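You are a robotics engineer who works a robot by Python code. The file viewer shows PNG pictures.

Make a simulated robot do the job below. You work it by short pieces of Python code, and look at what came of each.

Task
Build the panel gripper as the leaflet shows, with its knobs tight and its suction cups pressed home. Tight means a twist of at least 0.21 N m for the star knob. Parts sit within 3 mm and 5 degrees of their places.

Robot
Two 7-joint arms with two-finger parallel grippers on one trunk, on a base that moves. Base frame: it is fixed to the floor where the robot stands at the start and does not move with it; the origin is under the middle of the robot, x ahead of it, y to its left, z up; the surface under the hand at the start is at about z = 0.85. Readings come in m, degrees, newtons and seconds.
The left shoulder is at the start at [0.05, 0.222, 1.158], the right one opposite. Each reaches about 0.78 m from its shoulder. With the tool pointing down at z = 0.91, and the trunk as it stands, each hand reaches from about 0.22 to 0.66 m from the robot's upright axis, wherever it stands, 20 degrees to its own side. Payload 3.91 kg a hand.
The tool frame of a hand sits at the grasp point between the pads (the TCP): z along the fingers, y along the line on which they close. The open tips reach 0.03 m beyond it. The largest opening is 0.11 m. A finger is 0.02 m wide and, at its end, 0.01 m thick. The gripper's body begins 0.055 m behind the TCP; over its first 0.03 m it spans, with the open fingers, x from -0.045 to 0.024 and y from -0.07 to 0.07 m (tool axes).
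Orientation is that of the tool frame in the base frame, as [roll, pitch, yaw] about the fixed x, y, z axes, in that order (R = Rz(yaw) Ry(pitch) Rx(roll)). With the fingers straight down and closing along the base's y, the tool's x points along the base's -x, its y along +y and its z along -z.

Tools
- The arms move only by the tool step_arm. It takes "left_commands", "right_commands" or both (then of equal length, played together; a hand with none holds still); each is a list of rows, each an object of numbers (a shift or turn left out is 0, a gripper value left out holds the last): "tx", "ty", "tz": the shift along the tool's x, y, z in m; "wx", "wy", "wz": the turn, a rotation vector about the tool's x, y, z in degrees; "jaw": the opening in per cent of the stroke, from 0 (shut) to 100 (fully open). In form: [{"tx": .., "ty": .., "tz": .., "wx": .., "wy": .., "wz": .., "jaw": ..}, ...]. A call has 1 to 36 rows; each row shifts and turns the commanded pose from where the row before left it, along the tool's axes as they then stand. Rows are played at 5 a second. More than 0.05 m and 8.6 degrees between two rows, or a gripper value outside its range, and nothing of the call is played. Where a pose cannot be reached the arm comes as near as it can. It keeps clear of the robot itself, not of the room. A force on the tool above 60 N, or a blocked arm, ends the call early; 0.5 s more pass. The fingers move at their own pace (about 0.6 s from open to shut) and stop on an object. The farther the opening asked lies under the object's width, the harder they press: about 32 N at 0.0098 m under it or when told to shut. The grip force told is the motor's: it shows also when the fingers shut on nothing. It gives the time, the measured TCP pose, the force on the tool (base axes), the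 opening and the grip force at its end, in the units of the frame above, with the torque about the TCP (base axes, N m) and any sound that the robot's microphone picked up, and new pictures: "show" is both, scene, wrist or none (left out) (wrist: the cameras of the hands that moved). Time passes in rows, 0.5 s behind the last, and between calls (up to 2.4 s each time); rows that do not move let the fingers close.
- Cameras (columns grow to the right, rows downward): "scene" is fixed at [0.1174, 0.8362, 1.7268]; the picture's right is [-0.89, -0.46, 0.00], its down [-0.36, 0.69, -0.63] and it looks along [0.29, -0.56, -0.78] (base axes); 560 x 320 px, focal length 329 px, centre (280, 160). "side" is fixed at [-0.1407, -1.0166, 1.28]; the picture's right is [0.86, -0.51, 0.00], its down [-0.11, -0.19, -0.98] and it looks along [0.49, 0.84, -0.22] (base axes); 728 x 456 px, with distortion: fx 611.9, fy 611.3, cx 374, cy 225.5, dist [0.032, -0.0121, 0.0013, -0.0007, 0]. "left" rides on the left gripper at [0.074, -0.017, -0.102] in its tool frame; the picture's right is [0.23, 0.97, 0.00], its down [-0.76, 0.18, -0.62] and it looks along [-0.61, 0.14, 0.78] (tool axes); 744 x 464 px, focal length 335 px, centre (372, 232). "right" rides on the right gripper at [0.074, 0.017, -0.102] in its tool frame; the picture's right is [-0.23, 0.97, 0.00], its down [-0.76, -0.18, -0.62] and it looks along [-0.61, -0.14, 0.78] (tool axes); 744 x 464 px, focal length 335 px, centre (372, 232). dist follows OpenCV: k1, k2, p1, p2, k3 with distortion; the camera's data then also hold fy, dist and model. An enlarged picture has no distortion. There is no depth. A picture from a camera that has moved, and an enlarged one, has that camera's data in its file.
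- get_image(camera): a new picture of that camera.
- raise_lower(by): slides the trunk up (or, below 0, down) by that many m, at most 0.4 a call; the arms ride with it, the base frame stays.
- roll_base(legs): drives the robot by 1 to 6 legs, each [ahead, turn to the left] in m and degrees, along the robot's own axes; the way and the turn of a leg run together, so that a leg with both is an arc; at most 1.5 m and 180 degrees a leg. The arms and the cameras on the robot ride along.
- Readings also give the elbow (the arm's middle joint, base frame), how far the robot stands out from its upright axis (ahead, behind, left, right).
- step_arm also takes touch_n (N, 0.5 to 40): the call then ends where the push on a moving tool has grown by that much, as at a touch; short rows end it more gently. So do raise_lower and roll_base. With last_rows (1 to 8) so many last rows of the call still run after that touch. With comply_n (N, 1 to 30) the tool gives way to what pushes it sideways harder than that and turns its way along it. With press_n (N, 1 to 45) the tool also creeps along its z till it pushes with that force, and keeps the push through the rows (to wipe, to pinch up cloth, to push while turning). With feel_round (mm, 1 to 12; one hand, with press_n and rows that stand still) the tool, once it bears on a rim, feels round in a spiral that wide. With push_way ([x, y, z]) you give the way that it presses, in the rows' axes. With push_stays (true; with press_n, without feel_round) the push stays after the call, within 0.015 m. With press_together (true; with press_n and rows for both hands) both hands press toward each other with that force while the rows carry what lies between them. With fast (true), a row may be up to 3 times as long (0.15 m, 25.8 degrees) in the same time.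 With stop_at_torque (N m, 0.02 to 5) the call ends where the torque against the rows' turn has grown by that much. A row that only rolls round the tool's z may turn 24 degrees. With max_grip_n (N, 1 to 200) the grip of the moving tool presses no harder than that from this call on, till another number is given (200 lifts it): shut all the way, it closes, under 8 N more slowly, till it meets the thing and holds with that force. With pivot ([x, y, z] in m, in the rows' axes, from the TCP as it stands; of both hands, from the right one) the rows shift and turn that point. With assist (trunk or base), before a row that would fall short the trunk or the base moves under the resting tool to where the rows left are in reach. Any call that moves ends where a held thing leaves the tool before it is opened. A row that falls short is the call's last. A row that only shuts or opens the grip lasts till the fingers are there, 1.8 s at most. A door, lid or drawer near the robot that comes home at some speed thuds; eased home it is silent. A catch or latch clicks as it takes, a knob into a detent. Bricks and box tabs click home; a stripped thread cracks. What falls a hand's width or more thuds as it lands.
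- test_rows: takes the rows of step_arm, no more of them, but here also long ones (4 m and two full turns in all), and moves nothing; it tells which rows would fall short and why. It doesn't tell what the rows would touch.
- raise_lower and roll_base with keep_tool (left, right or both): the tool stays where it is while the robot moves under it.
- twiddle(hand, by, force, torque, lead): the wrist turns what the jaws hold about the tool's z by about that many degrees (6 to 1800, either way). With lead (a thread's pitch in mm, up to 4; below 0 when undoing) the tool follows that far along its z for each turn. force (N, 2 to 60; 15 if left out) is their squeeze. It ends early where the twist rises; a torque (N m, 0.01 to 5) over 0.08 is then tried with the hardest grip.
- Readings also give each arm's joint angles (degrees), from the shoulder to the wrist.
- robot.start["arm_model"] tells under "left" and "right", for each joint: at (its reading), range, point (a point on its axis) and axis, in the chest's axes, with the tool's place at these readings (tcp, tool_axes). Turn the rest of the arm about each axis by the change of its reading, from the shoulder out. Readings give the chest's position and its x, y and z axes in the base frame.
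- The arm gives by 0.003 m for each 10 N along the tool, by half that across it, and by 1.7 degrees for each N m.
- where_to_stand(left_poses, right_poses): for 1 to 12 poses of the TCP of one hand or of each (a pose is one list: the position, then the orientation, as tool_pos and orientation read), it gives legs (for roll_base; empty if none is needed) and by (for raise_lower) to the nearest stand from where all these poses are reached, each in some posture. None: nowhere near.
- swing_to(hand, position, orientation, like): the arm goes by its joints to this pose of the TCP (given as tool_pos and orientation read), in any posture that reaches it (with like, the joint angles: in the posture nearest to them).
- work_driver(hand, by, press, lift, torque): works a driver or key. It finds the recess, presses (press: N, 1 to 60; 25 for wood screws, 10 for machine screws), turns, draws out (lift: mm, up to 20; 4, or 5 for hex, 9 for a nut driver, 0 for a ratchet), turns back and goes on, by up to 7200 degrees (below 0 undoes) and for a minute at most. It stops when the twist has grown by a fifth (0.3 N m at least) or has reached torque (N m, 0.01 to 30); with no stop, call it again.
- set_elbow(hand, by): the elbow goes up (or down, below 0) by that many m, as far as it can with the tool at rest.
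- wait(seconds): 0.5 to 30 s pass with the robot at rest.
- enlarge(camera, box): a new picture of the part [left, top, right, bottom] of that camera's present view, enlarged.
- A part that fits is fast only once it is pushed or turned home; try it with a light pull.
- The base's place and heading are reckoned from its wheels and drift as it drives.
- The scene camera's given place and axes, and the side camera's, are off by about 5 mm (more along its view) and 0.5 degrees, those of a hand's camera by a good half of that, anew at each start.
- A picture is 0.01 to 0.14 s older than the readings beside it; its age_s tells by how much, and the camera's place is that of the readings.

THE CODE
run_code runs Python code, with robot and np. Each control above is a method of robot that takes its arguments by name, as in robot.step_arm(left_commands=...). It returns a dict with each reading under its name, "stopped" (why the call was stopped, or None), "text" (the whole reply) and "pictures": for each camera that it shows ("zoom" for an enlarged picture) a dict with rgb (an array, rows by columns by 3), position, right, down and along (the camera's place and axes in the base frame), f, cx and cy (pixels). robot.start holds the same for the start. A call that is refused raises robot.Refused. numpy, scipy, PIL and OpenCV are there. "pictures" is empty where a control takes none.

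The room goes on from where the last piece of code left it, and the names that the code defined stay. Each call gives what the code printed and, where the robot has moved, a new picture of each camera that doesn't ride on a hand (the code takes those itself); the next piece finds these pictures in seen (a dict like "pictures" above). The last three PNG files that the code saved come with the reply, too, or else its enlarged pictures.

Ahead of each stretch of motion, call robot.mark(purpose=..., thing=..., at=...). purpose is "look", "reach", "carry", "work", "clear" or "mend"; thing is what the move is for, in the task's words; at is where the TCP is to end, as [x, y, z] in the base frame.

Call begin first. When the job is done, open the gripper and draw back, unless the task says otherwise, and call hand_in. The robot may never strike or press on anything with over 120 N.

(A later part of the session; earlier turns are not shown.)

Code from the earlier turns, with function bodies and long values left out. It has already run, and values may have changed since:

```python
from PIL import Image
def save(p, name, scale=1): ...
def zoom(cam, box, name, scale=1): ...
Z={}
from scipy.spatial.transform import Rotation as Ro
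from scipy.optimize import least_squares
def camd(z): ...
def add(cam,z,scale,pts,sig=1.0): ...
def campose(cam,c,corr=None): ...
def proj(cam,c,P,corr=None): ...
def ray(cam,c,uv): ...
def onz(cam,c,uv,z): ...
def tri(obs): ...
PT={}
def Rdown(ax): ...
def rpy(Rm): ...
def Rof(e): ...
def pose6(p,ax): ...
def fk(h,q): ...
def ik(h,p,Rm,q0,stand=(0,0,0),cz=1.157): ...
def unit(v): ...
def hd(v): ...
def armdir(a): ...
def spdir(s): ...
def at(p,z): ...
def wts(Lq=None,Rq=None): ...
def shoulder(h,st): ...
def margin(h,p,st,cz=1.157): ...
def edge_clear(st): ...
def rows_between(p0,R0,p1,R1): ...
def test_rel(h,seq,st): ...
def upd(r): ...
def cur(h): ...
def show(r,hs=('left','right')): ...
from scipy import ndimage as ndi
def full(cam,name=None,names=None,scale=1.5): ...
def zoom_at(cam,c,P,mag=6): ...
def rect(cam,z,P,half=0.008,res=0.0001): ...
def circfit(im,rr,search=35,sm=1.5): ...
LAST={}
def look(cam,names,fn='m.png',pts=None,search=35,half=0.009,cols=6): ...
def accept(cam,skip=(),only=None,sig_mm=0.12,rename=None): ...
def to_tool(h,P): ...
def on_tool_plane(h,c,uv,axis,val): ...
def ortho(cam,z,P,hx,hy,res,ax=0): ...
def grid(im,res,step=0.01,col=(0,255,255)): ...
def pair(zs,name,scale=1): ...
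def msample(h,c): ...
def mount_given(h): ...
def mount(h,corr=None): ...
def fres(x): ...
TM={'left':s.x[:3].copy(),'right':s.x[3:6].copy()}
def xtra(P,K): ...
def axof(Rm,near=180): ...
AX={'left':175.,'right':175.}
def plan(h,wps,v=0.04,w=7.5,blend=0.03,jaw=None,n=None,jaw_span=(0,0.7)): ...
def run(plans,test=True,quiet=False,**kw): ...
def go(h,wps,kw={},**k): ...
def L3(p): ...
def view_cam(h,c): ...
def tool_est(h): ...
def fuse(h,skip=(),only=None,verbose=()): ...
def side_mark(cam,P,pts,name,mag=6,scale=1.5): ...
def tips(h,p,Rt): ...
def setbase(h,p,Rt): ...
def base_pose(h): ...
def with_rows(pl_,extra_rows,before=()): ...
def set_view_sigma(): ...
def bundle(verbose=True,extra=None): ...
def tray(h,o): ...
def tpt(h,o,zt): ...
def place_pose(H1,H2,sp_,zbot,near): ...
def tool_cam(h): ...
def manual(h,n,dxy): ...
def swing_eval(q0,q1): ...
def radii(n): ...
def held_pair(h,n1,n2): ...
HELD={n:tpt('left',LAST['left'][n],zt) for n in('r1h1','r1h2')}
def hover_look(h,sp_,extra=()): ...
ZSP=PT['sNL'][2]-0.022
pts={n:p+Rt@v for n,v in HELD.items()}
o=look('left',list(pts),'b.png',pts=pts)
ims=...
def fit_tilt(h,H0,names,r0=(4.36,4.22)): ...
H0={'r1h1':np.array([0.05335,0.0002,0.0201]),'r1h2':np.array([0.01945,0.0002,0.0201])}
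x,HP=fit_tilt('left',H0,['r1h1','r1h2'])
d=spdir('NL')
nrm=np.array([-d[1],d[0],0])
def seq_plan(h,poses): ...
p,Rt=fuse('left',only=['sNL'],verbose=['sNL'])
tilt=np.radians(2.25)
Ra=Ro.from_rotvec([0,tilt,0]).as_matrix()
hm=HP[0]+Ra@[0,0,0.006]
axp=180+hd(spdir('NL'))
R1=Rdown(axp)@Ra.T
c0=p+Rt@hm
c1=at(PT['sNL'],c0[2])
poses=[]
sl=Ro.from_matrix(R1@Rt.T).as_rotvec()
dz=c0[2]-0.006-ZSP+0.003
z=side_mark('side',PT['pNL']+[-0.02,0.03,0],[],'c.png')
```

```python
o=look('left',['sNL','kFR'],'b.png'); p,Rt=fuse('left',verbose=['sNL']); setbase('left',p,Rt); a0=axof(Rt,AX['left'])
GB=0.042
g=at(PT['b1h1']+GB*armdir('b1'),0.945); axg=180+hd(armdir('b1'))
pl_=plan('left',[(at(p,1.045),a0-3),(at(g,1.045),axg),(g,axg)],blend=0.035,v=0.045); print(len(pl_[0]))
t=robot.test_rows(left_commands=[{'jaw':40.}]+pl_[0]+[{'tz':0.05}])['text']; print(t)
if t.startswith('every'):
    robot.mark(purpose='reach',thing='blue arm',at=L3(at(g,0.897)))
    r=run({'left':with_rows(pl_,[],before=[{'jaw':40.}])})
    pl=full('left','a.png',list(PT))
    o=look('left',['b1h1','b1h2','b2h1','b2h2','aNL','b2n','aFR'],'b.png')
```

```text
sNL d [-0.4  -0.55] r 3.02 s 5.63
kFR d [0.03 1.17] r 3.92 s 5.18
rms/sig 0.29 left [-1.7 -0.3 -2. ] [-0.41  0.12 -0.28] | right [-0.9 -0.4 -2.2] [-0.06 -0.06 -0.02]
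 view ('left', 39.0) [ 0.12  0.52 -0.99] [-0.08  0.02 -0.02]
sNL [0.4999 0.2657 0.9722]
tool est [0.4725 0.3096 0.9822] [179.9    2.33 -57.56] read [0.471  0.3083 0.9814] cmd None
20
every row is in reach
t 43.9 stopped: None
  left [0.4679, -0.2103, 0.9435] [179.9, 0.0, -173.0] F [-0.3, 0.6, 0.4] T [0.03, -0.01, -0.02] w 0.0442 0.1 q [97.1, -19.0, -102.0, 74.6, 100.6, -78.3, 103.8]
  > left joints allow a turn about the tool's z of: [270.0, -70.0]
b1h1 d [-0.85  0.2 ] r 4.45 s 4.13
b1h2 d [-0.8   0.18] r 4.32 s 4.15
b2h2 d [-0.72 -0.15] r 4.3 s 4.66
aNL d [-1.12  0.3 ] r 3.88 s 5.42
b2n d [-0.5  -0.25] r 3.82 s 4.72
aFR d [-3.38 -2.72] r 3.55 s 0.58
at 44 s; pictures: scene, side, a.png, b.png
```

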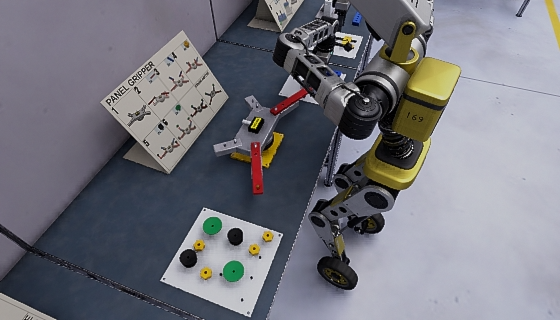

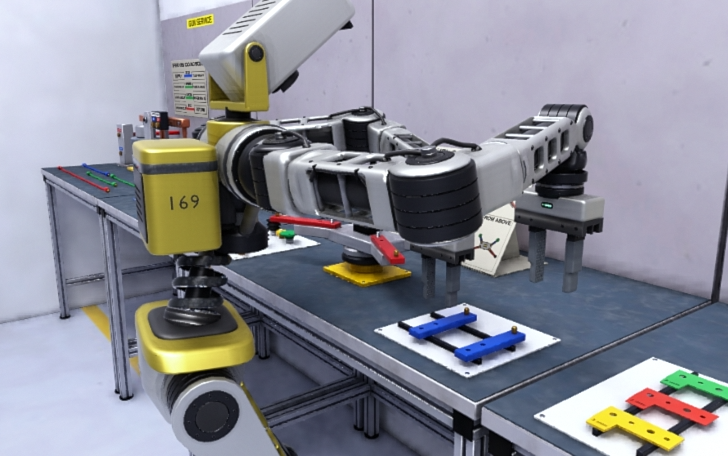

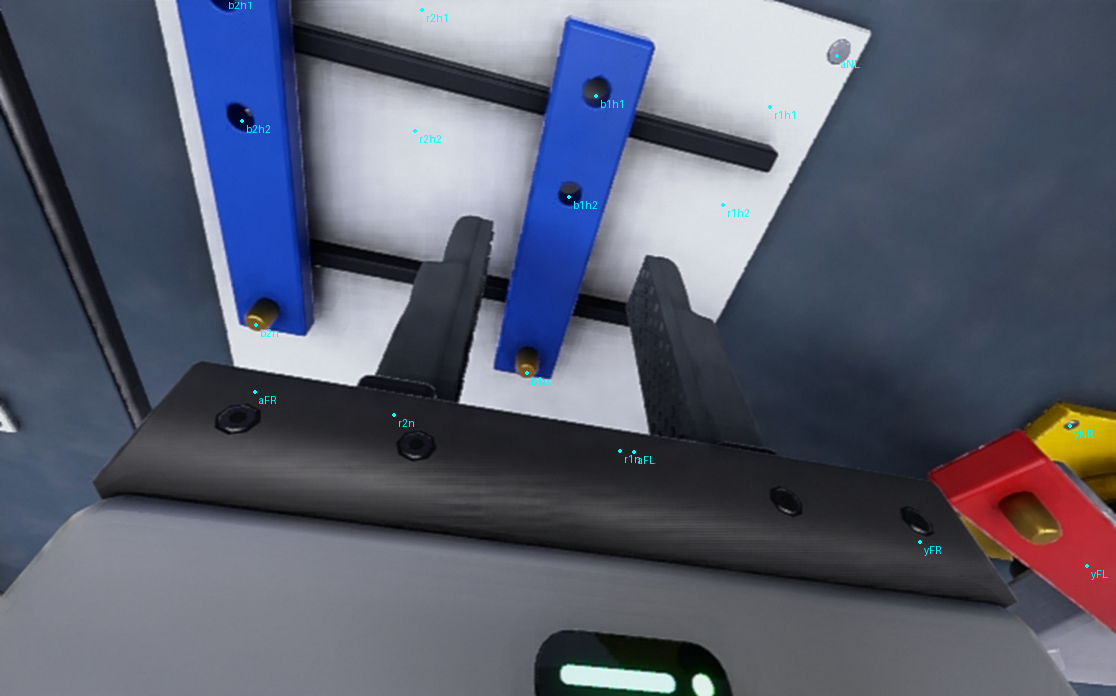

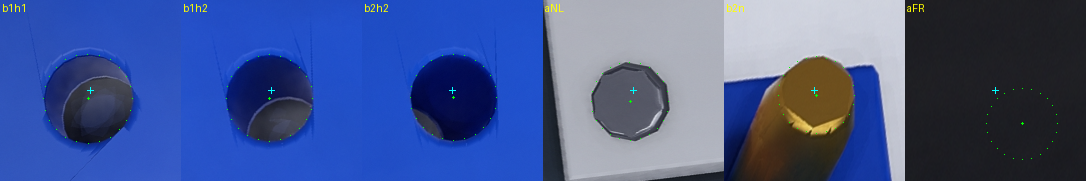

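```python
p,Rt=fuse('left',skip=['aFR'],verbose=['b1h1']); setbase('left',p,Rt)
g=at(PT['b1h1']+GB*armdir('b1'),PT['b1h1'][2]+0.0207); axg=180+hd(armdir('b1'))
r=run({'left':with_rows(plan('left',[(g,axg)],v=0.02),[{},{'jaw':0.}])})
o=look('left',['b1h1','b1h2','b2h1','b2h2','aNL'],'b.png')
pl=full('left','a.png',list(PT))
```

```text
rms/sig 0.29 left [-1.7 -0.3 -1.9] [-0.41  0.1  -0.27] | right [-0.9 -0.4 -2.2] [-0.06 -0.08 -0.01]
 view ('left', 43.9) [ 0.73 -0.06 -0.39] [ 0.01 -0.01  0.  ]
b1h1 [ 0.4272 -0.2138  0.8756]
tool est [ 0.4682 -0.2101  0.9442] [ 179.8     0.02 -172.96] read [ 0.4679 -0.2103  0.9435] cmd [ 0.469  -0.2086  0.945 ]
t 45.6 stopped: None
  left [0.4664, -0.207, 0.8939] [-180.0, 0.1, -172.9] F [-0.2, 0.4, -0.5] T [-0.01, -0.06, -0.04] w 0.0274 32.1 q [91.5, -19.4, -106.7, 74.3, 96.1, -73.9, 104.6]
  > left joints allow a turn about the tool's z of: [270.0, -70.0]
b1h1 d [-0.07  3.12] r 4.45 s 4.03
b1h2 d [0.17 2.95] r 4.35 s 3.67
b2h1 d [0.2 0.1] r 4.4 s 3.41
b2h2 d [0.4 0.1] r 4.3 s 5.15
aNL d [-0.28  0.93] r 3.9 s 5.41
at 46 s; pictures: scene, side, b.png, a.png
```

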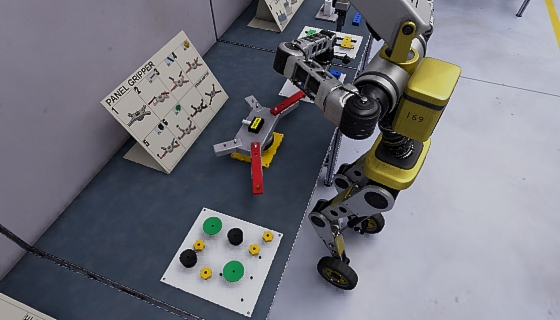

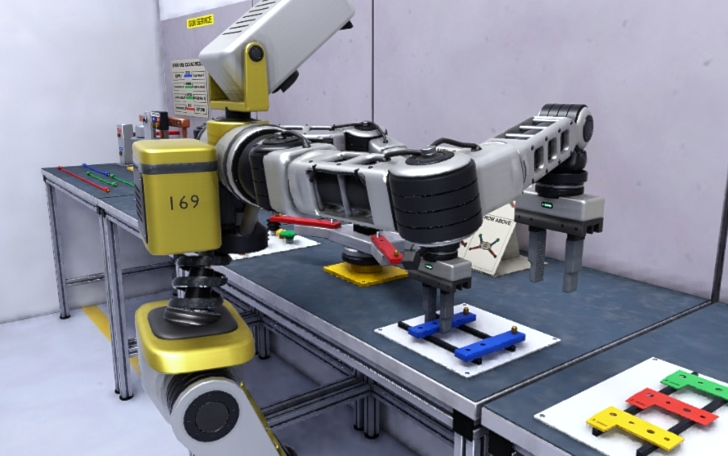

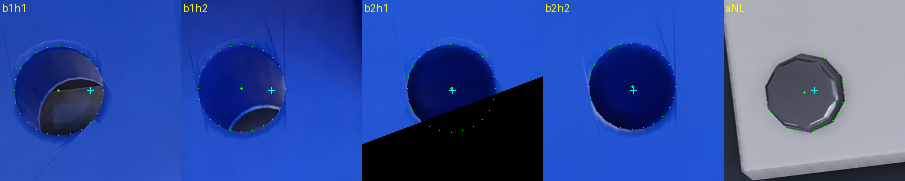

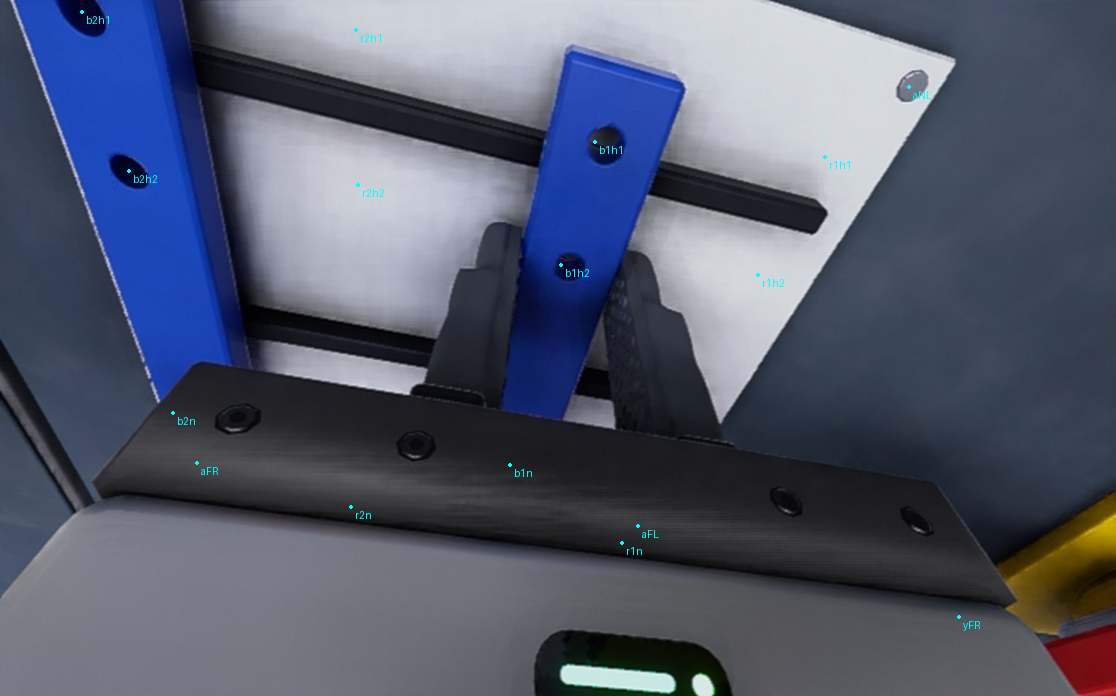

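```python
p,Rt=fuse('left',only=['b2h2','aNL'],verbose=['b1h1'])
zt=((PT['b1h1']-p)@Rt)[2]; z2=held_pair('left','b1h1','b1h2'); print('zt',zt,'by spacing',z2); zt=(zt+z2)/2
HELD={n:tpt('left',LAST['left'][n],zt) for n in('b1h1','b1h2')}; print(HELD); H0=dict(HELD)
tp,ax=place_pose(HELD['b1h1'],HELD['b1h2'],'FL',PT['sFL'][2]+0.007,227); print(tp,ax)
setbase('left',p,Rt); a0=axof(Rt,AX['left'])
pl_=plan('left',[(at(p,1.045),a0),(at(tp,1.045),ax),(tp,ax)],blend=0.04,v=0.045); print(len(pl_[0]))
robot.mark(purpose='carry',thing='blue arm',at=L3(at(tp,tp[2]-0.029)))
r=run({'left':pl_})
pl=full('left','a.png',list(PT))
hover_look('left','FL',['kFR','sNL','g2'])
```

```text
rms/sig 0.29 left [-1.7 -0.3 -1.8] [-0.42  0.09 -0.26] | right [-0.9 -0.4 -2.2] [-0.06 -0.08 -0.01]
 view ('left', 45.6) [ 0.13 -0.43 -0.53] [ 0.01 -0.01 -0.04]
b1h1 [ 0.4272 -0.2137  0.8757]
tool est [ 0.4669 -0.2069  0.8941] [-179.91    0.23 -172.88] read [ 0.4664 -0.207   0.8939] cmd [ 0.4689 -0.2086  0.8963]
zt 0.0182498058624156 by spacing 0.01827187889441824
{'b1h1': array([0.0401, 0.0007, 0.0183]), 'b1h2': array([0.0061, 0.0003, 0.0183])}
[0.5971 0.3033 1.0094] 227.65662198651407
18
t 49.7 stopped: None
  left [0.6009, 0.3038, 1.0078] [179.5, -0.1, -132.6] F [0.2, 0.4, -0.4] T [-0.03, 0.04, -0.03] w 0.0274 31.9 q [106.7, 68.2, -102.8, 103.0, 96.7, -91.7, 86.3]
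  > left joints allow a turn about the tool's z of: [250.0, -80.0]
cam tool [0.6015 0.3043 1.0077] [ 179.5286   -0.1335 -132.6925]
b1h1 d [0.03 0.  ] r 4.42 s 4.3
b1h2 d [ 0.   -0.05] r 4.32 s 3.92
sFL d [0.57 1.17] r 2.75 s 1.4
kFR d [0.65 0.65] r 3.88 s 5.46
g2 d [0.72 0.6 ] r 2.88 s 5.36
{'b1h1': array([0.0401, 0.0007, 0.0183]), 'b1h2': array([0.0062, 0.0003, 0.0183])}
at 50 s; pictures: scene, side, a.png, b.png, c.png
```

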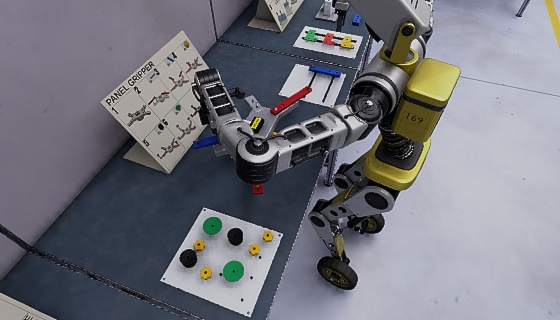

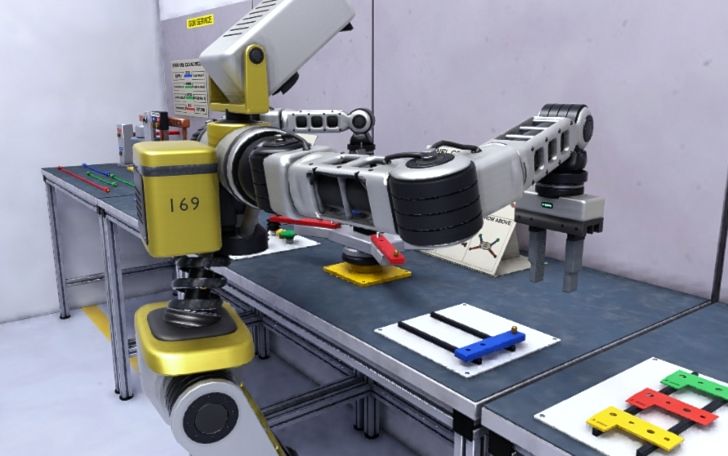

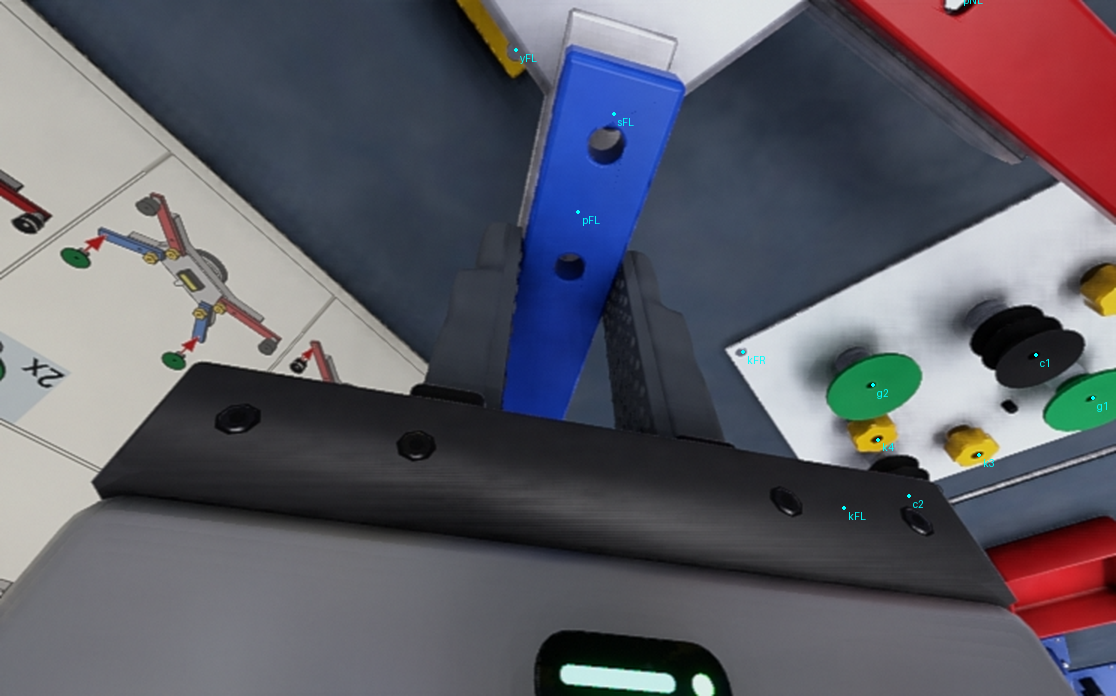

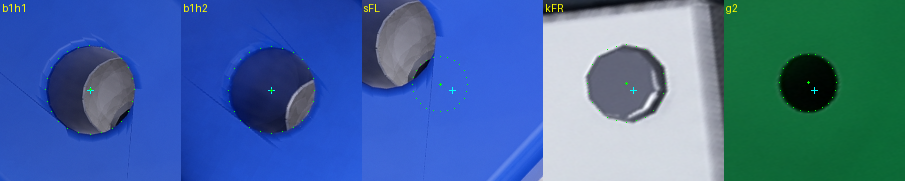

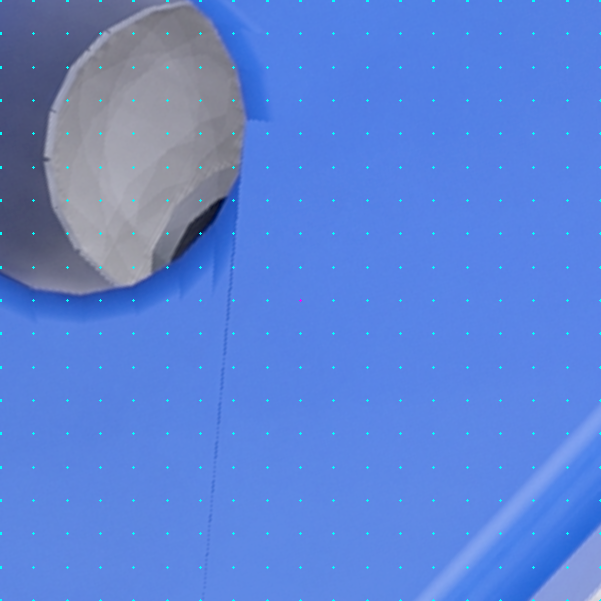

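```python
o=look('left',['kFR','g2','c1','k3','k4','g1'],'a.png')
p,Rt=fuse('left',verbose=['sFL','pFL'])
tp,ax=place_pose(HELD['b1h1'],HELD['b1h2'],'FL',PT['sFL'][2]+0.003,227); print(tp,ax,(tp-p)*1000)
setbase('left',p,Rt)
r=run({'left':plan('left',[(tp,ax)],v=0.004)},touch_n=5)
hover_look('left','FL',['kFR','g2','c1','k3'])
```

```text
kFR d [0.65 0.65] r 3.88 s 5.48
g2 d [0.72 0.6 ] r 2.88 s 5.47
c1 d [1.   0.43] r 2.95 s 3.8
k3 d [0.78 0.23] r 4.28 s 5.5
k4 d [0.65 0.35] r 4.28 s 5.42
g1 d [0.83 0.5 ] r 2.88 s 5.3
rms/sig 0.29 left [-1.8 -0.4 -1.9] [-0.42  0.09 -0.25] | right [-0.9 -0.4 -2.2] [-0.06 -0.09  0.  ]
 view ('left', 49.7) [-0.44 -0.6   0.02] [0.01 0.02 0.  ]
pFL [0.5928 0.299  0.9588]
sFL [0.5696 0.2742 0.9721]
tool est [0.601  0.3036 1.0078] [ 179.51   -0.14 -132.68] read [0.6009 0.3038 1.0078] cmd [0.5971 0.3033 1.0094]
[0.5972 0.3034 1.0054] 227.64193782478975 [-3.8658 -0.2542 -2.3947]
t 50.4 stopped: None
  left [0.5981, 0.3008, 1.008] [-179.8, 0.1, -132.2] F [-0.6, -0.2, -1.4] T [0.01, 0.02, -0.03] w 0.0274 31.7 q [106.6, 69.1, -102.7, 104.4, 96.3, -91.1, 87.4]
  > left joints allow a turn about the tool's z of: [260.0, -80.0]
cam tool [0.5976 0.3012 1.0069] [-179.7866    0.2313 -132.1997]
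b1h1 d [0.05 0.  ] r 4.42 s 4.48
b1h2 d [ 0.03 -0.05] r 4.32 s 3.78
sFL d [1.03 0.88] r 2.98 s 3.55
kFR d [-0.2  -1.38] r 3.88 s 5.3
g2 d [-0.17 -1.48] r 2.9 s 5.52
c1 d [-0.12 -1.67] r 2.95 s 3.7
k3 d [-0.33 -1.55] r 4.3 s 5.45
{'b1h1': array([0.0401, 0.0007, 0.0183]), 'b1h2': array([0.0061, 0.0003, 0.0183])}
at 50 s; pictures: scene, side, a.png, b.png, c.png
```

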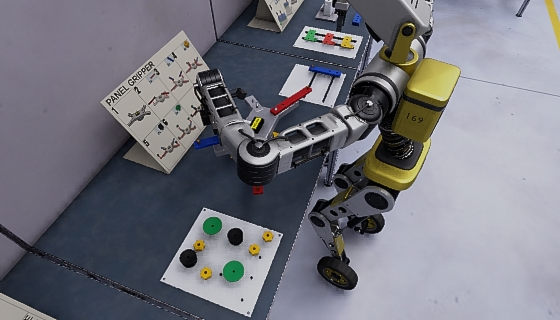

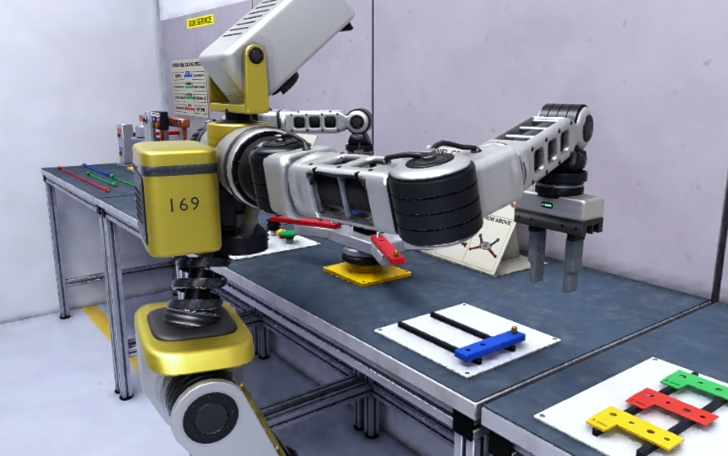

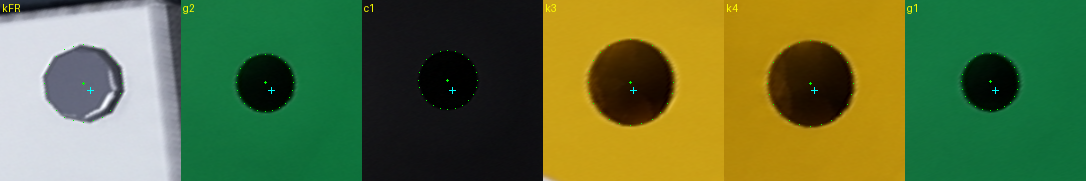

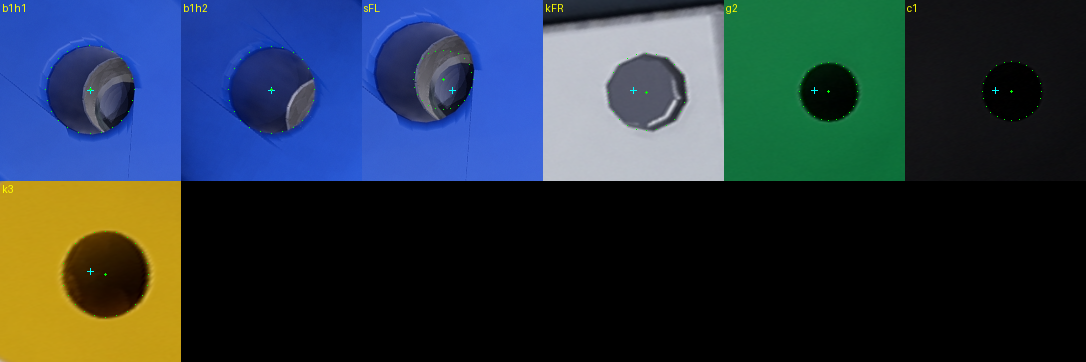

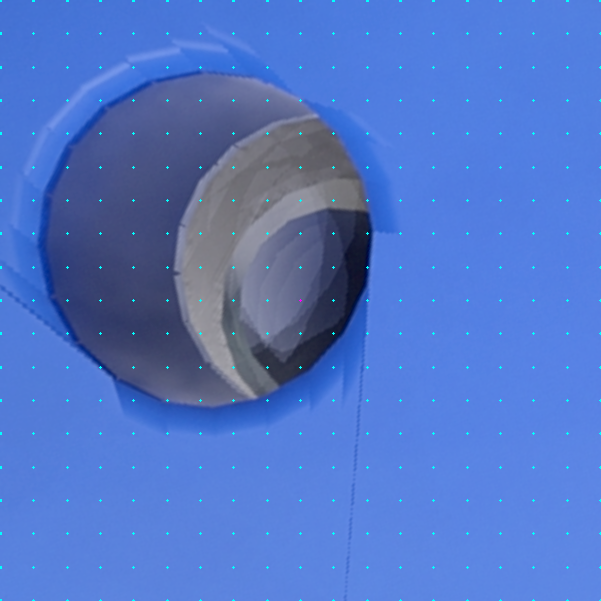

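```python
manual('left','sFL',(-0.27,-1.23))
p,Rt=fuse('left',only=['sFL','kFR','g2','c1','k3'],verbose=['sFL'])
ZSP=PT['sFL'][2]-0.022
tp,ax=place_pose(HELD['b1h1'],HELD['b1h2'],'FL',ZSP,227); print(tp,ax,(tp-p)*1000)
setbase('left',p,Rt)
def shift_plan(h,p,Rt,offs):
    return seq_plan(h,[(p+np.array(o_),Rt) for o_ in offs])
dxy=(at(PT['sFL'],0)-at(p+Rt@(HELD['b1h1']+[0,0,0.012]),0)); print(dxy*1000); dz=p[2]-tp[2]+0.003
offs=[dxy+[0,0,-0.001]]+[dxy+[0,0,-z_] for z_ in np.linspace(0.001,dz,9)[1:]]
r=run({'left':shift_plan('left',p,Rt,offs)},touch_n=6); print('expected z',tp[2])
pl=full('left','a.png'); z=side_mark('scene',PT['pFL']+[0.02,0.02,0],[],'c.png')
```

```text
rms/sig 0.28 left [-1.7 -0.3 -1.9] [-0.42  0.09 -0.24] | right [-0.9 -0.4 -2.3] [-0.06 -0.08  0.  ]
 view ('left', 50.4) [0.17 0.98 0.22] [-0.01  0.02 -0.03]
sFL [0.5695 0.2741 0.9722]
tool est [0.5978 0.3022 1.0072] [-179.8     0.2  -132.23] read [0.5981 0.3008 1.008 ] cmd [0.5972 0.3034 1.0054]
[0.5971 0.3032 0.9805] 227.61317896697804 [ -0.6556   1.0309 -26.701 ]
[-0.8812  1.1079  0.    ]
t 52.4 stopped: stopped in row 8 (left hand): the force on the tool changed by as much as was asked; the commanded pose now lies on the row's line, as far along as the tool got
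  left [0.5967, 0.3028, 0.9915] [-179.8, 0.1, -132.2] F [1.8, 1.9, -0.6] T [0.0, 0.01, 0.01] w 0.0274 32.2 q [104.4, 69.7, -103.0, 105.2, 94.8, -89.0, 87.6]
  > left joints allow a turn about the tool's z of: [260.0, -80.0]
  > stopped in row 8 (left hand): the force on the tool changed by as much as was asked; the commanded pose now lies on the row's line, as far along as the tool got
expected z 0.9804879154073852
at 52 s; pictures: scene, side, a.png, c.png
```

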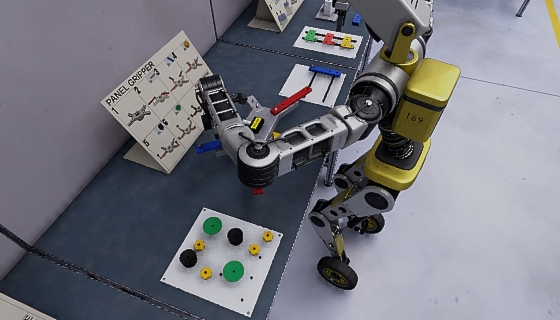

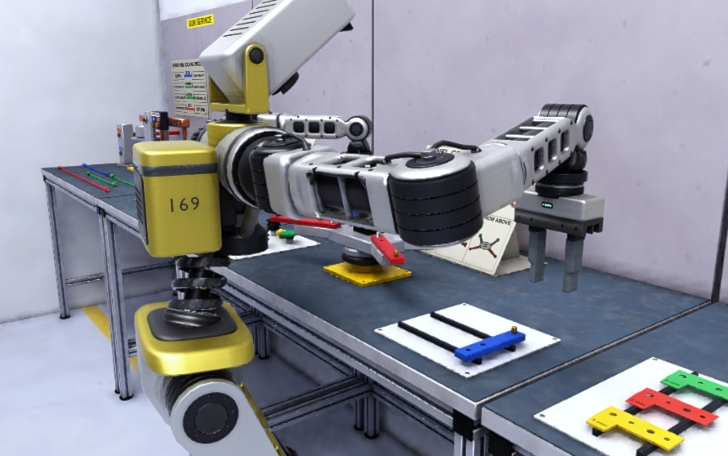

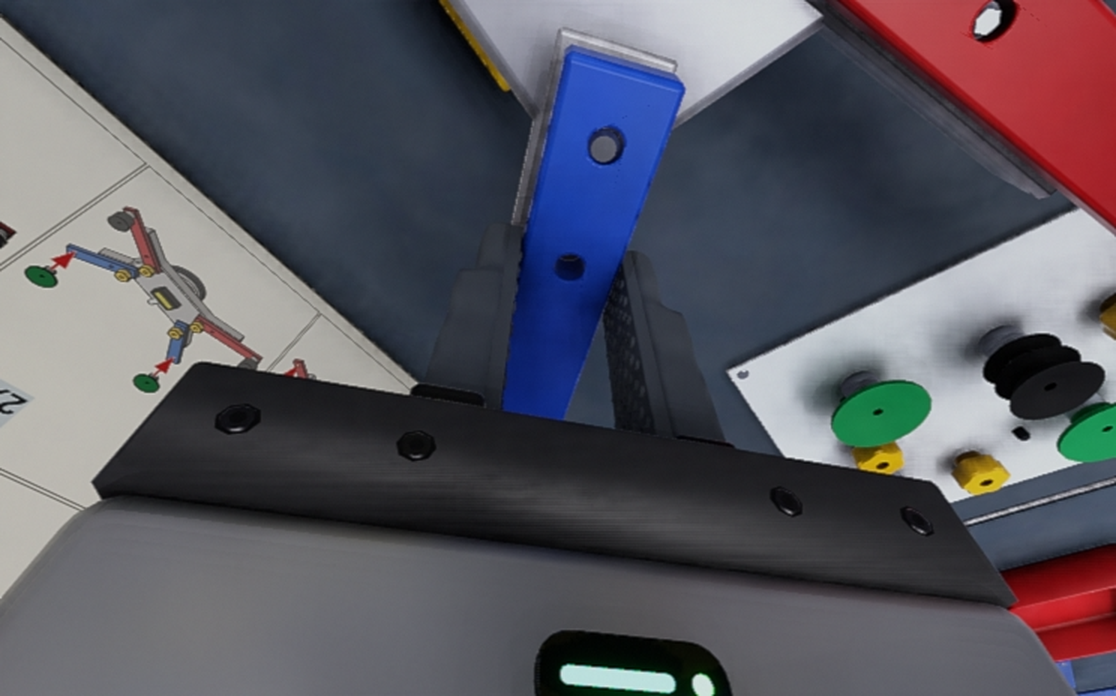

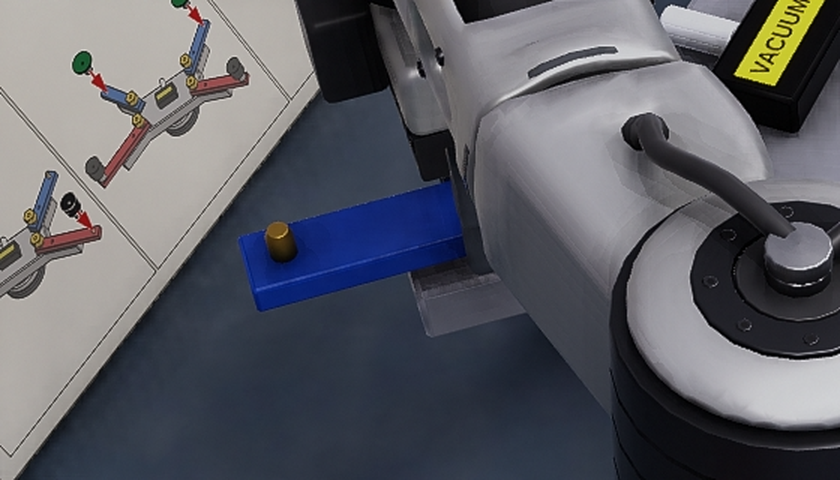

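```python
def mid_look(h,sp_,extra):
    p,Rt=tool_cam(h); print(p,rpy(Rt))
    pts={n:p+Rt@v for n,v in H0.items()}; pts.update({n:PT[n] for n in('s'+sp_,'p'+sp_)+tuple(extra)})
    o=look(h,list(pts),'b.png',pts=pts); print({n:tpt(h,o[n],H0[n][2]) for n in H0})
    ims=[np.asarray(grid((255*(rect(h,o[n]['z'],PT[n],0.009,0.00003)/255.)**0.5).astype(np.uint8),0.00003,0.001)) for n in('s'+sp_,'p'+sp_)]
    Image.fromarray(np.concatenate(ims,1)).save('a.png')
    return fit_tilt(h,H0,list(H0))
x,HP=mid_look('left','FL',['kFR','g2','c1','k3'])
```

```text
[0.596  0.3025 0.9895] [-179.7366    0.184  -132.1387]
b1h1 d [0.15 0.07] r 4.42 s 5.21
b1h2 d [0.05 0.05] r 4.28 s 3.47
sFL d [-0.05 -0.93] r 2.98 s 4.48
pFL d [0.2 1.4] r 2.5 s 2.13
kFR d [-0.13 -1.83] r 3.88 s 5.17
g2 d [ 0.07 -2.2 ] r 2.88 s 5.42
c1 d [ 0.45 -2.43] r 2.95 s 3.97
k3 d [ 0.3 -3. ] r 4.28 s 5.51
{'b1h1': array([0.04  , 0.0006, 0.0183]), 'b1h2': array([0.0061, 0.0003, 0.0183])}
dx,dz mm [-0.1641  0.1716] tilt about tool y 0.06564955304584325 [-0.3 -0.6  0.1  0.3 -0.5  0.3]
at 52 s; pictures: b.png, a.png
```

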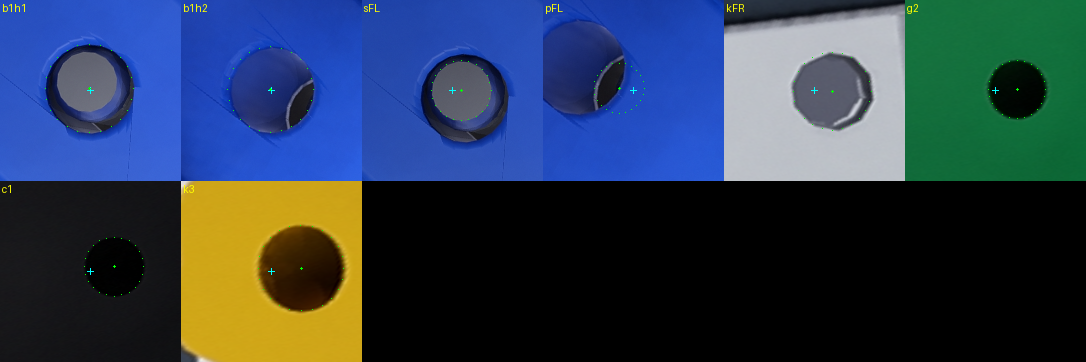

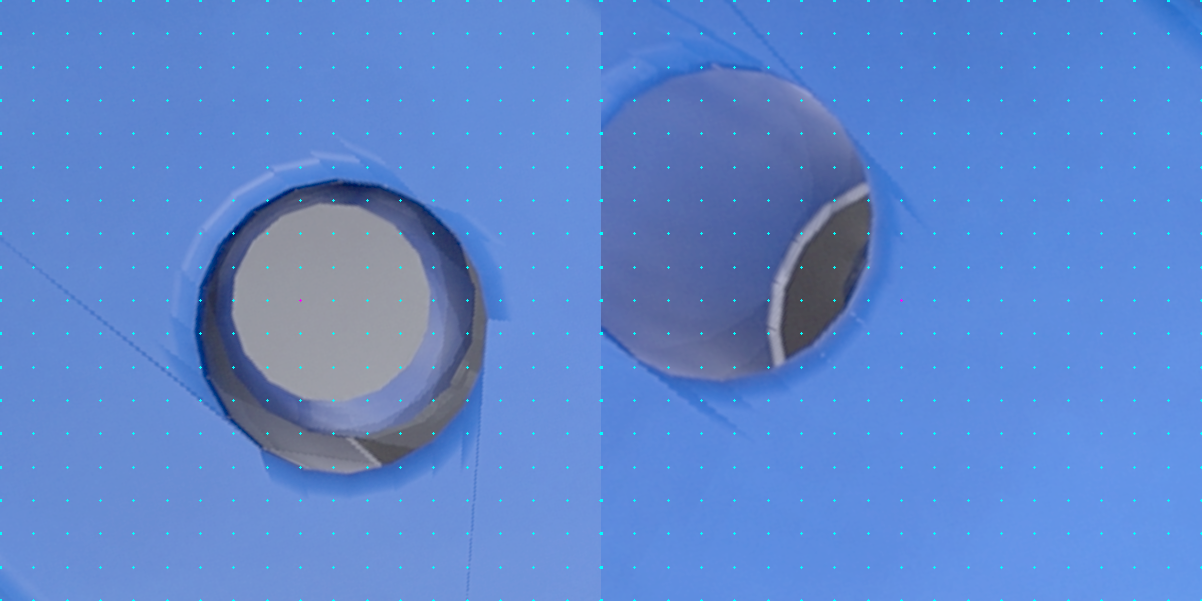

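```python
p,Rt=fuse('left',only=['sFL','kFR','g2','c1','k3'],verbose=['sFL']); setbase('left',p,Rt)
dxy=np.array([0.0009,0.0005,0]); dz=p[2]-tp[2]+0.004
offs=[dxy]+[dxy+[0,0,-z_] for z_ in np.linspace(0,dz,6)[1:]]
r=run({'left':shift_plan('left',p,Rt,offs)},touch_n=8); print('expected z',tp[2])
pl=full('left','a.png'); z=side_mark('scene',PT['pFL']+[0.02,0.02,0],[],'c.png')
```

```text
rms/sig 0.28 left [-1.7 -0.2 -2. ] [-0.43  0.1  -0.24] | right [-0.9 -0.4 -2.3] [-0.06 -0.08  0.  ]
 view ('left', 52.4) [0.03 0.63 0.55] [ 0.06  0.02 -0.04]
sFL [0.5695 0.2741 0.9723]
tool est [0.5961 0.3031 0.9901] [-179.79    0.21 -132.19] read [0.5967 0.3028 0.9915] cmd None
t 53.8 stopped: None
  left [0.5966, 0.3027, 0.9806] [-179.7, 0.4, -132.2] F [2.3, 1.2, 2.3] T [0.07, -0.08, -0.04] w 0.0274 32.8 q [103.1, 69.8, -103.4, 105.4, 93.7, -87.4, 87.7]
  > left joints allow a turn about the tool's z of: [260.0, -80.0]
expected z 0.9804879154073852
at 54 s; pictures: scene, side, a.png, c.png
```

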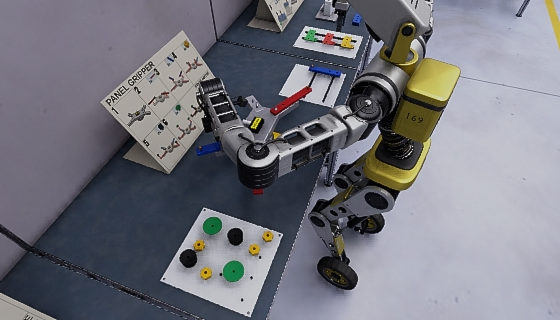

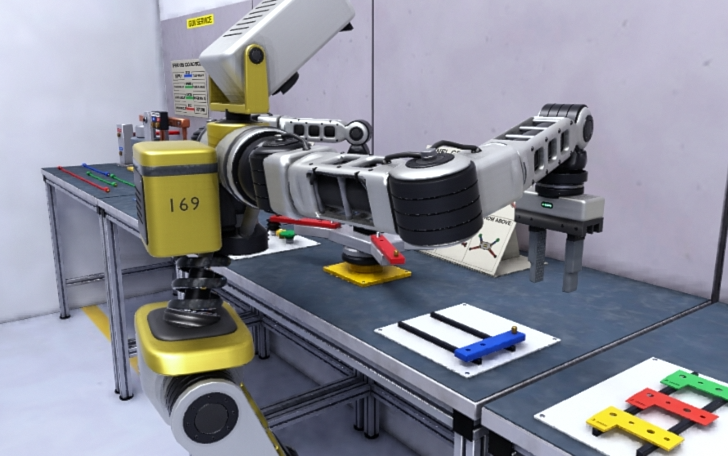

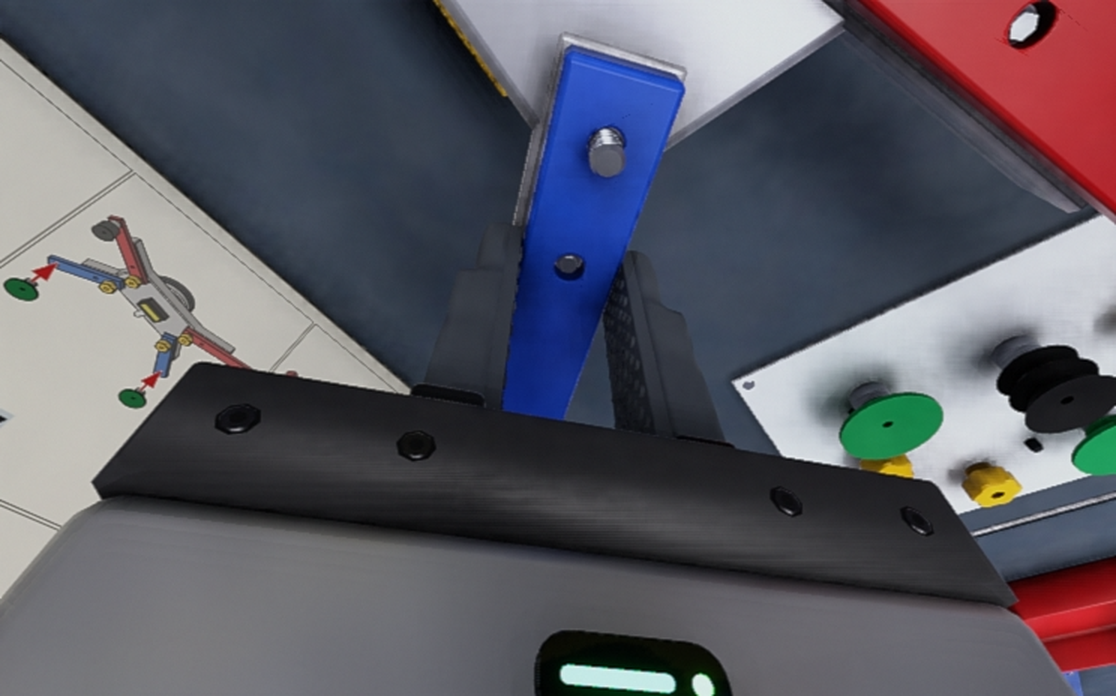

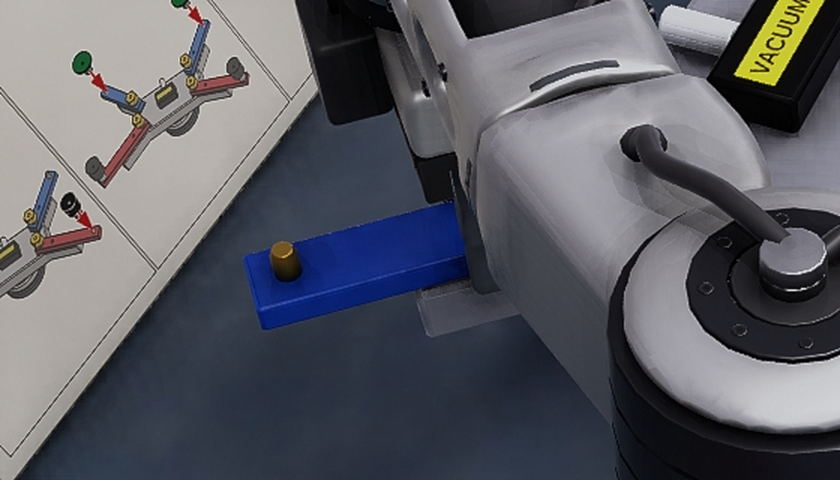

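```python
cs=camd(robot.get_image(camera='scene')['pictures']['scene']); tiles=[]; KZ={}
for n in('k1','k2','k3','k4'):
    z=zoom_at('scene',cs,PT[n]); KZ[n]=z; tiles.append(np.asarray(grid(rect('scene',z,PT[n],0.025,0.0002),0.0002,0.005)))
t2=[np.asarray(grid(rect('scene',zoom_at('scene',cs,PT[n]),PT[n]+[0,0,0.003],0.03125,0.00025),0.00025,0.005)) for n in('g1','g2','c1','c2')]
Image.fromarray(np.concatenate([np.concatenate(tiles,1),np.concatenate(t2,1)],0)).save('a.png')
def lobes(cam,z,P):
    im=rect(cam,z,P,0.022,0.0001).astype(np.float32); m=im.shape[0]//2
    yel=ndi.gaussian_filter(((im[...,0]-im[...,2])/(im[...,0]+im[...,2]+20)>0.35).astype(np.float32),1.5)
    o_,d_=ray(cam,camd(z),proj(cam,camd(z),P)); far=hd(d_); A=far+np.arange(-80,81,2.); rr=np.arange(80,215,.5); R_=[]
    for a in np.radians(A):
        v=ndi.map_coordinates(yel,[m-rr*np.cos(a),m-rr*np.sin(a)],order=1); R_.append(rr[np.argmax(v<0.5)]/10)
    R_=np.array(R_); a=np.radians(A); M=np.stack([np.ones_like(a),np.cos(a),np.sin(a),np.cos(6*a),np.sin(6*a)],1); c=np.linalg.lstsq(M,R_,rcond=None)[0]
    return (np.degrees(np.arctan2(c[4],c[3]))/6)%60, c[0], np.hypot(c[3],c[4]), R_.max(), np.std(M@c-R_)
LOBE={}
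for n in KZ:
    a=lobes('scene',KZ[n],PT[n]); b=lobes('left',Z['kn_left'],PT[n]); LOBE[n]=a[0]; print(n,PT[n],np.round(a,1),np.round(b,1))
for n in('g1','g2','c1','c2'): print(n,PT[n])
zs=Z['kn_side']
def height_at(cam,z,uv,P):
    o_,d_=ray(cam,camd(z),uv); t=((P-o_)[:2]@d_[:2])/(d_[:2]@d_[:2]); Q=o_+d_*t; return Q[2], np.cross(unit(d_*[1,1,0]),Q-P)[2]
for nm,n,uvs in [('knob','k1',[(336,392),(336,426),(441,392),(363,440),(363,460),(419,460)]),('black','c1',[(491,258),(626,258),(510,282),(497,299),(513,318),(500,336),(531,360),(531,394),(597,394)]),('green','g1',[(258,273),(430,270),(258,280),(303,300),(313,320),(313,358),(382,325)])]:
    print(nm,[np.round(height_at('side',zs,np.array(uv)/1.5,PT[n]),4).tolist() for uv in uvs])
```

```text
k1 [0.3434 0.4782 0.8758] [35.8 14.4  1.1 15.6  0.2] [40.  14.5  1.1 16.6  0.1]
k2 [0.3582 0.53   0.8758] [43.4 14.4  1.1 15.6  0.2] [47.8 14.4  1.1 16.3  0.1]
k3 [0.4382 0.6451 0.8758] [57.1 14.3  1.1 14.9  0.2] [ 0.3 14.3  1.  16.1  0.1]
k4 [0.5006 0.5894 0.8758] [31.4 14.9  1.1 15.4  0.2] [34.8 14.2  0.9 16.1  0.1]
g1 [0.3733 0.6105 0.8796]
g2 [0.4974 0.5261 0.8796]
c1 [0.418  0.5276 0.8956]
c2 [0.4955 0.6377 0.8956]
knob [[0.8763, 0.0154], [0.8656, 0.0159], [0.8745, -0.0161], [0.8606, 0.008], [0.8542, 0.0083], [0.8532, -0.0085]]
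black [[0.8999, 0.0212], [0.8981, -0.0215], [0.8917, 0.0156], [0.8863, 0.0199], [0.8797, 0.0151], [0.874, 0.0195], [0.8655, 0.01], [0.8542, 0.0104], [0.8532, -0.0106]]
green [[0.8839, 0.0275], [0.882, -0.0281], [0.8815, 0.0276], [0.8739, 0.0135], [0.8669, 0.0106], [0.8539, 0.0112], [0.864, -0.0117]]
at 54 s; pictures: a.png
```

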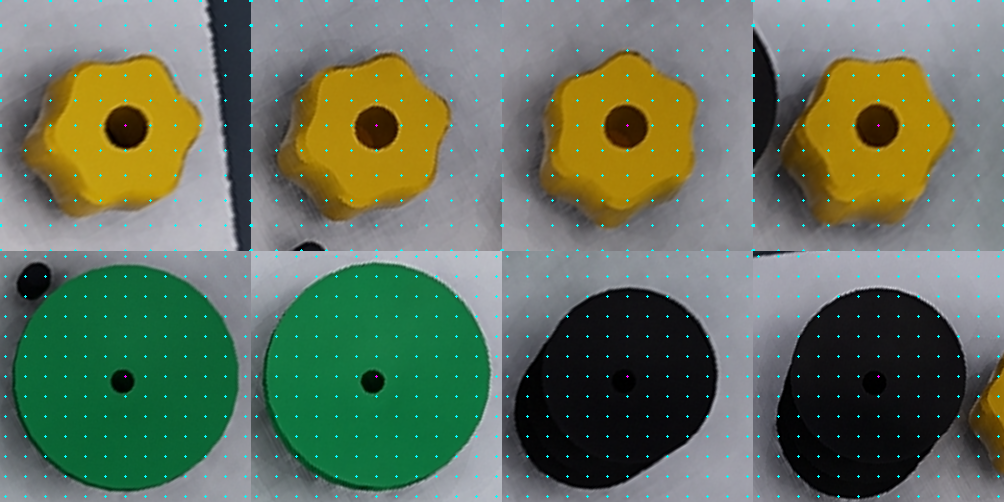

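```python
LOBE.update(k1=35.5,k2=44,k3=58,k4=32)
o=look('left',['sFL','kFR','g2','c1','k3'],'b.png'); p,Rt=fuse('left',verbose=['sFL']); print('arm top z',(p+Rt@H0['b1h1'])[2])
a0=axof(Rt,AX['left']); gk=at(PT['k1'],0.935)
pL=with_rows(plan('left',[(at(p,1.045),a0),(at(gk,1.045),215.5),(gk,215.5)],blend=0.035,v=0.04),[],before=[{'jaw':39.}])
g=at(PT['b2h1']+GB*armdir('b2'),0.945); axg=180+hd(armdir('b2'))
pR=plan('right',[(at(g,1.0),axg),(g,axg)],blend=0.05,n=len(pL[0]))
print(len(pL[0]),len(pR[0]))
robot.mark(purpose='reach',thing='blue arm (right hand) and star knob (left hand)',at=L3(at(g,0.897)))
r=run({'left':pL,'right':pR})
if r:
    pl=full('left','a.png',list(PT))
    o=look('left',['k1','k2','kNR','c1','g2','g1'],'b.png')
    o=look('right',['b2h1','b2h2','aNR','b2n'],'c.png')
```

```text
sFL d [-1.45 -1.4 ] r 3.3 s 2.26
kFR d [-0.62 -1.4 ] r 3.9 s 5.39
g2 d [-0.67 -1.5 ] r 2.9 s 5.57
c1 d [-0.57 -1.77] r 2.95 s 3.77
k3 d [-0.57 -1.57] r 4.3 s 5.5
rms/sig 0.3 left [-1.7 -0.1 -2. ] [-0.41  0.12 -0.25] | right [-0.9 -0.3 -2.3] [-0.06 -0.07 -0.01]
 view ('left', 53.8) [1.08 1.2  0.17] [-0.03  0.1   0.05]
sFL [0.5693 0.274  0.9724]
tool est [0.5966 0.3029 0.9799] [-179.72    0.37 -132.18] read [0.5966 0.3027 0.9806] cmd [0.597  0.3036 0.9765]
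arm top z 0.9613451646884044
15 15
t 57.3 stopped: None
  left [0.344, 0.4775, 0.9375] [-180.0, -0.1, -144.2] F [-0.8, -0.8, -0.3] T [0.0, -0.02, -0.02] w 0.0425 0.0 q [86.8, 131.6, -95.0, 127.2, 87.3, -82.9, 36.3]
  right [0.4811, -0.3163, 0.9406] [179.8, 0.1, -173.0] F [0.3, 0.7, -0.1] T [0.0, 0.02, 0.01] w 0.0445 0.0 q [87.6, 71.1, -92.5, 123.4, -93.1, 86.3, -139.6]
  > left joints allow a turn about the tool's z of: [200.0, -130.0]
  > right joints allow a turn about the tool's z of: [310.0, -30.0]
k1 d [-0.67  0.9 ] r 4.32 s 5.72
k2 d [-0.8  0.8] r 4.32 s 5.01
kNR d [-0.55  0.95] r 3.82 s 5.53
c1 d [3.33 0.82] r 2.58 s 0.62
g2 d [-3.35  0.05] r 2.6 s 1.06
g1 d [-3.4  -3.23] r 2.5 s 1.62
b2h1 d [-0.38 -0.7 ] r 4.42 s 4.24
b2h2 d [-0.4  -0.72] r 4.32 s 4.25
aNR d [-0.38 -0.65] r 3.85 s 3.52
b2n d [-0.43 -0.85] r 3.8 s 4.59
at 57 s; pictures: scene, side, a.png, b.png, c.png
```

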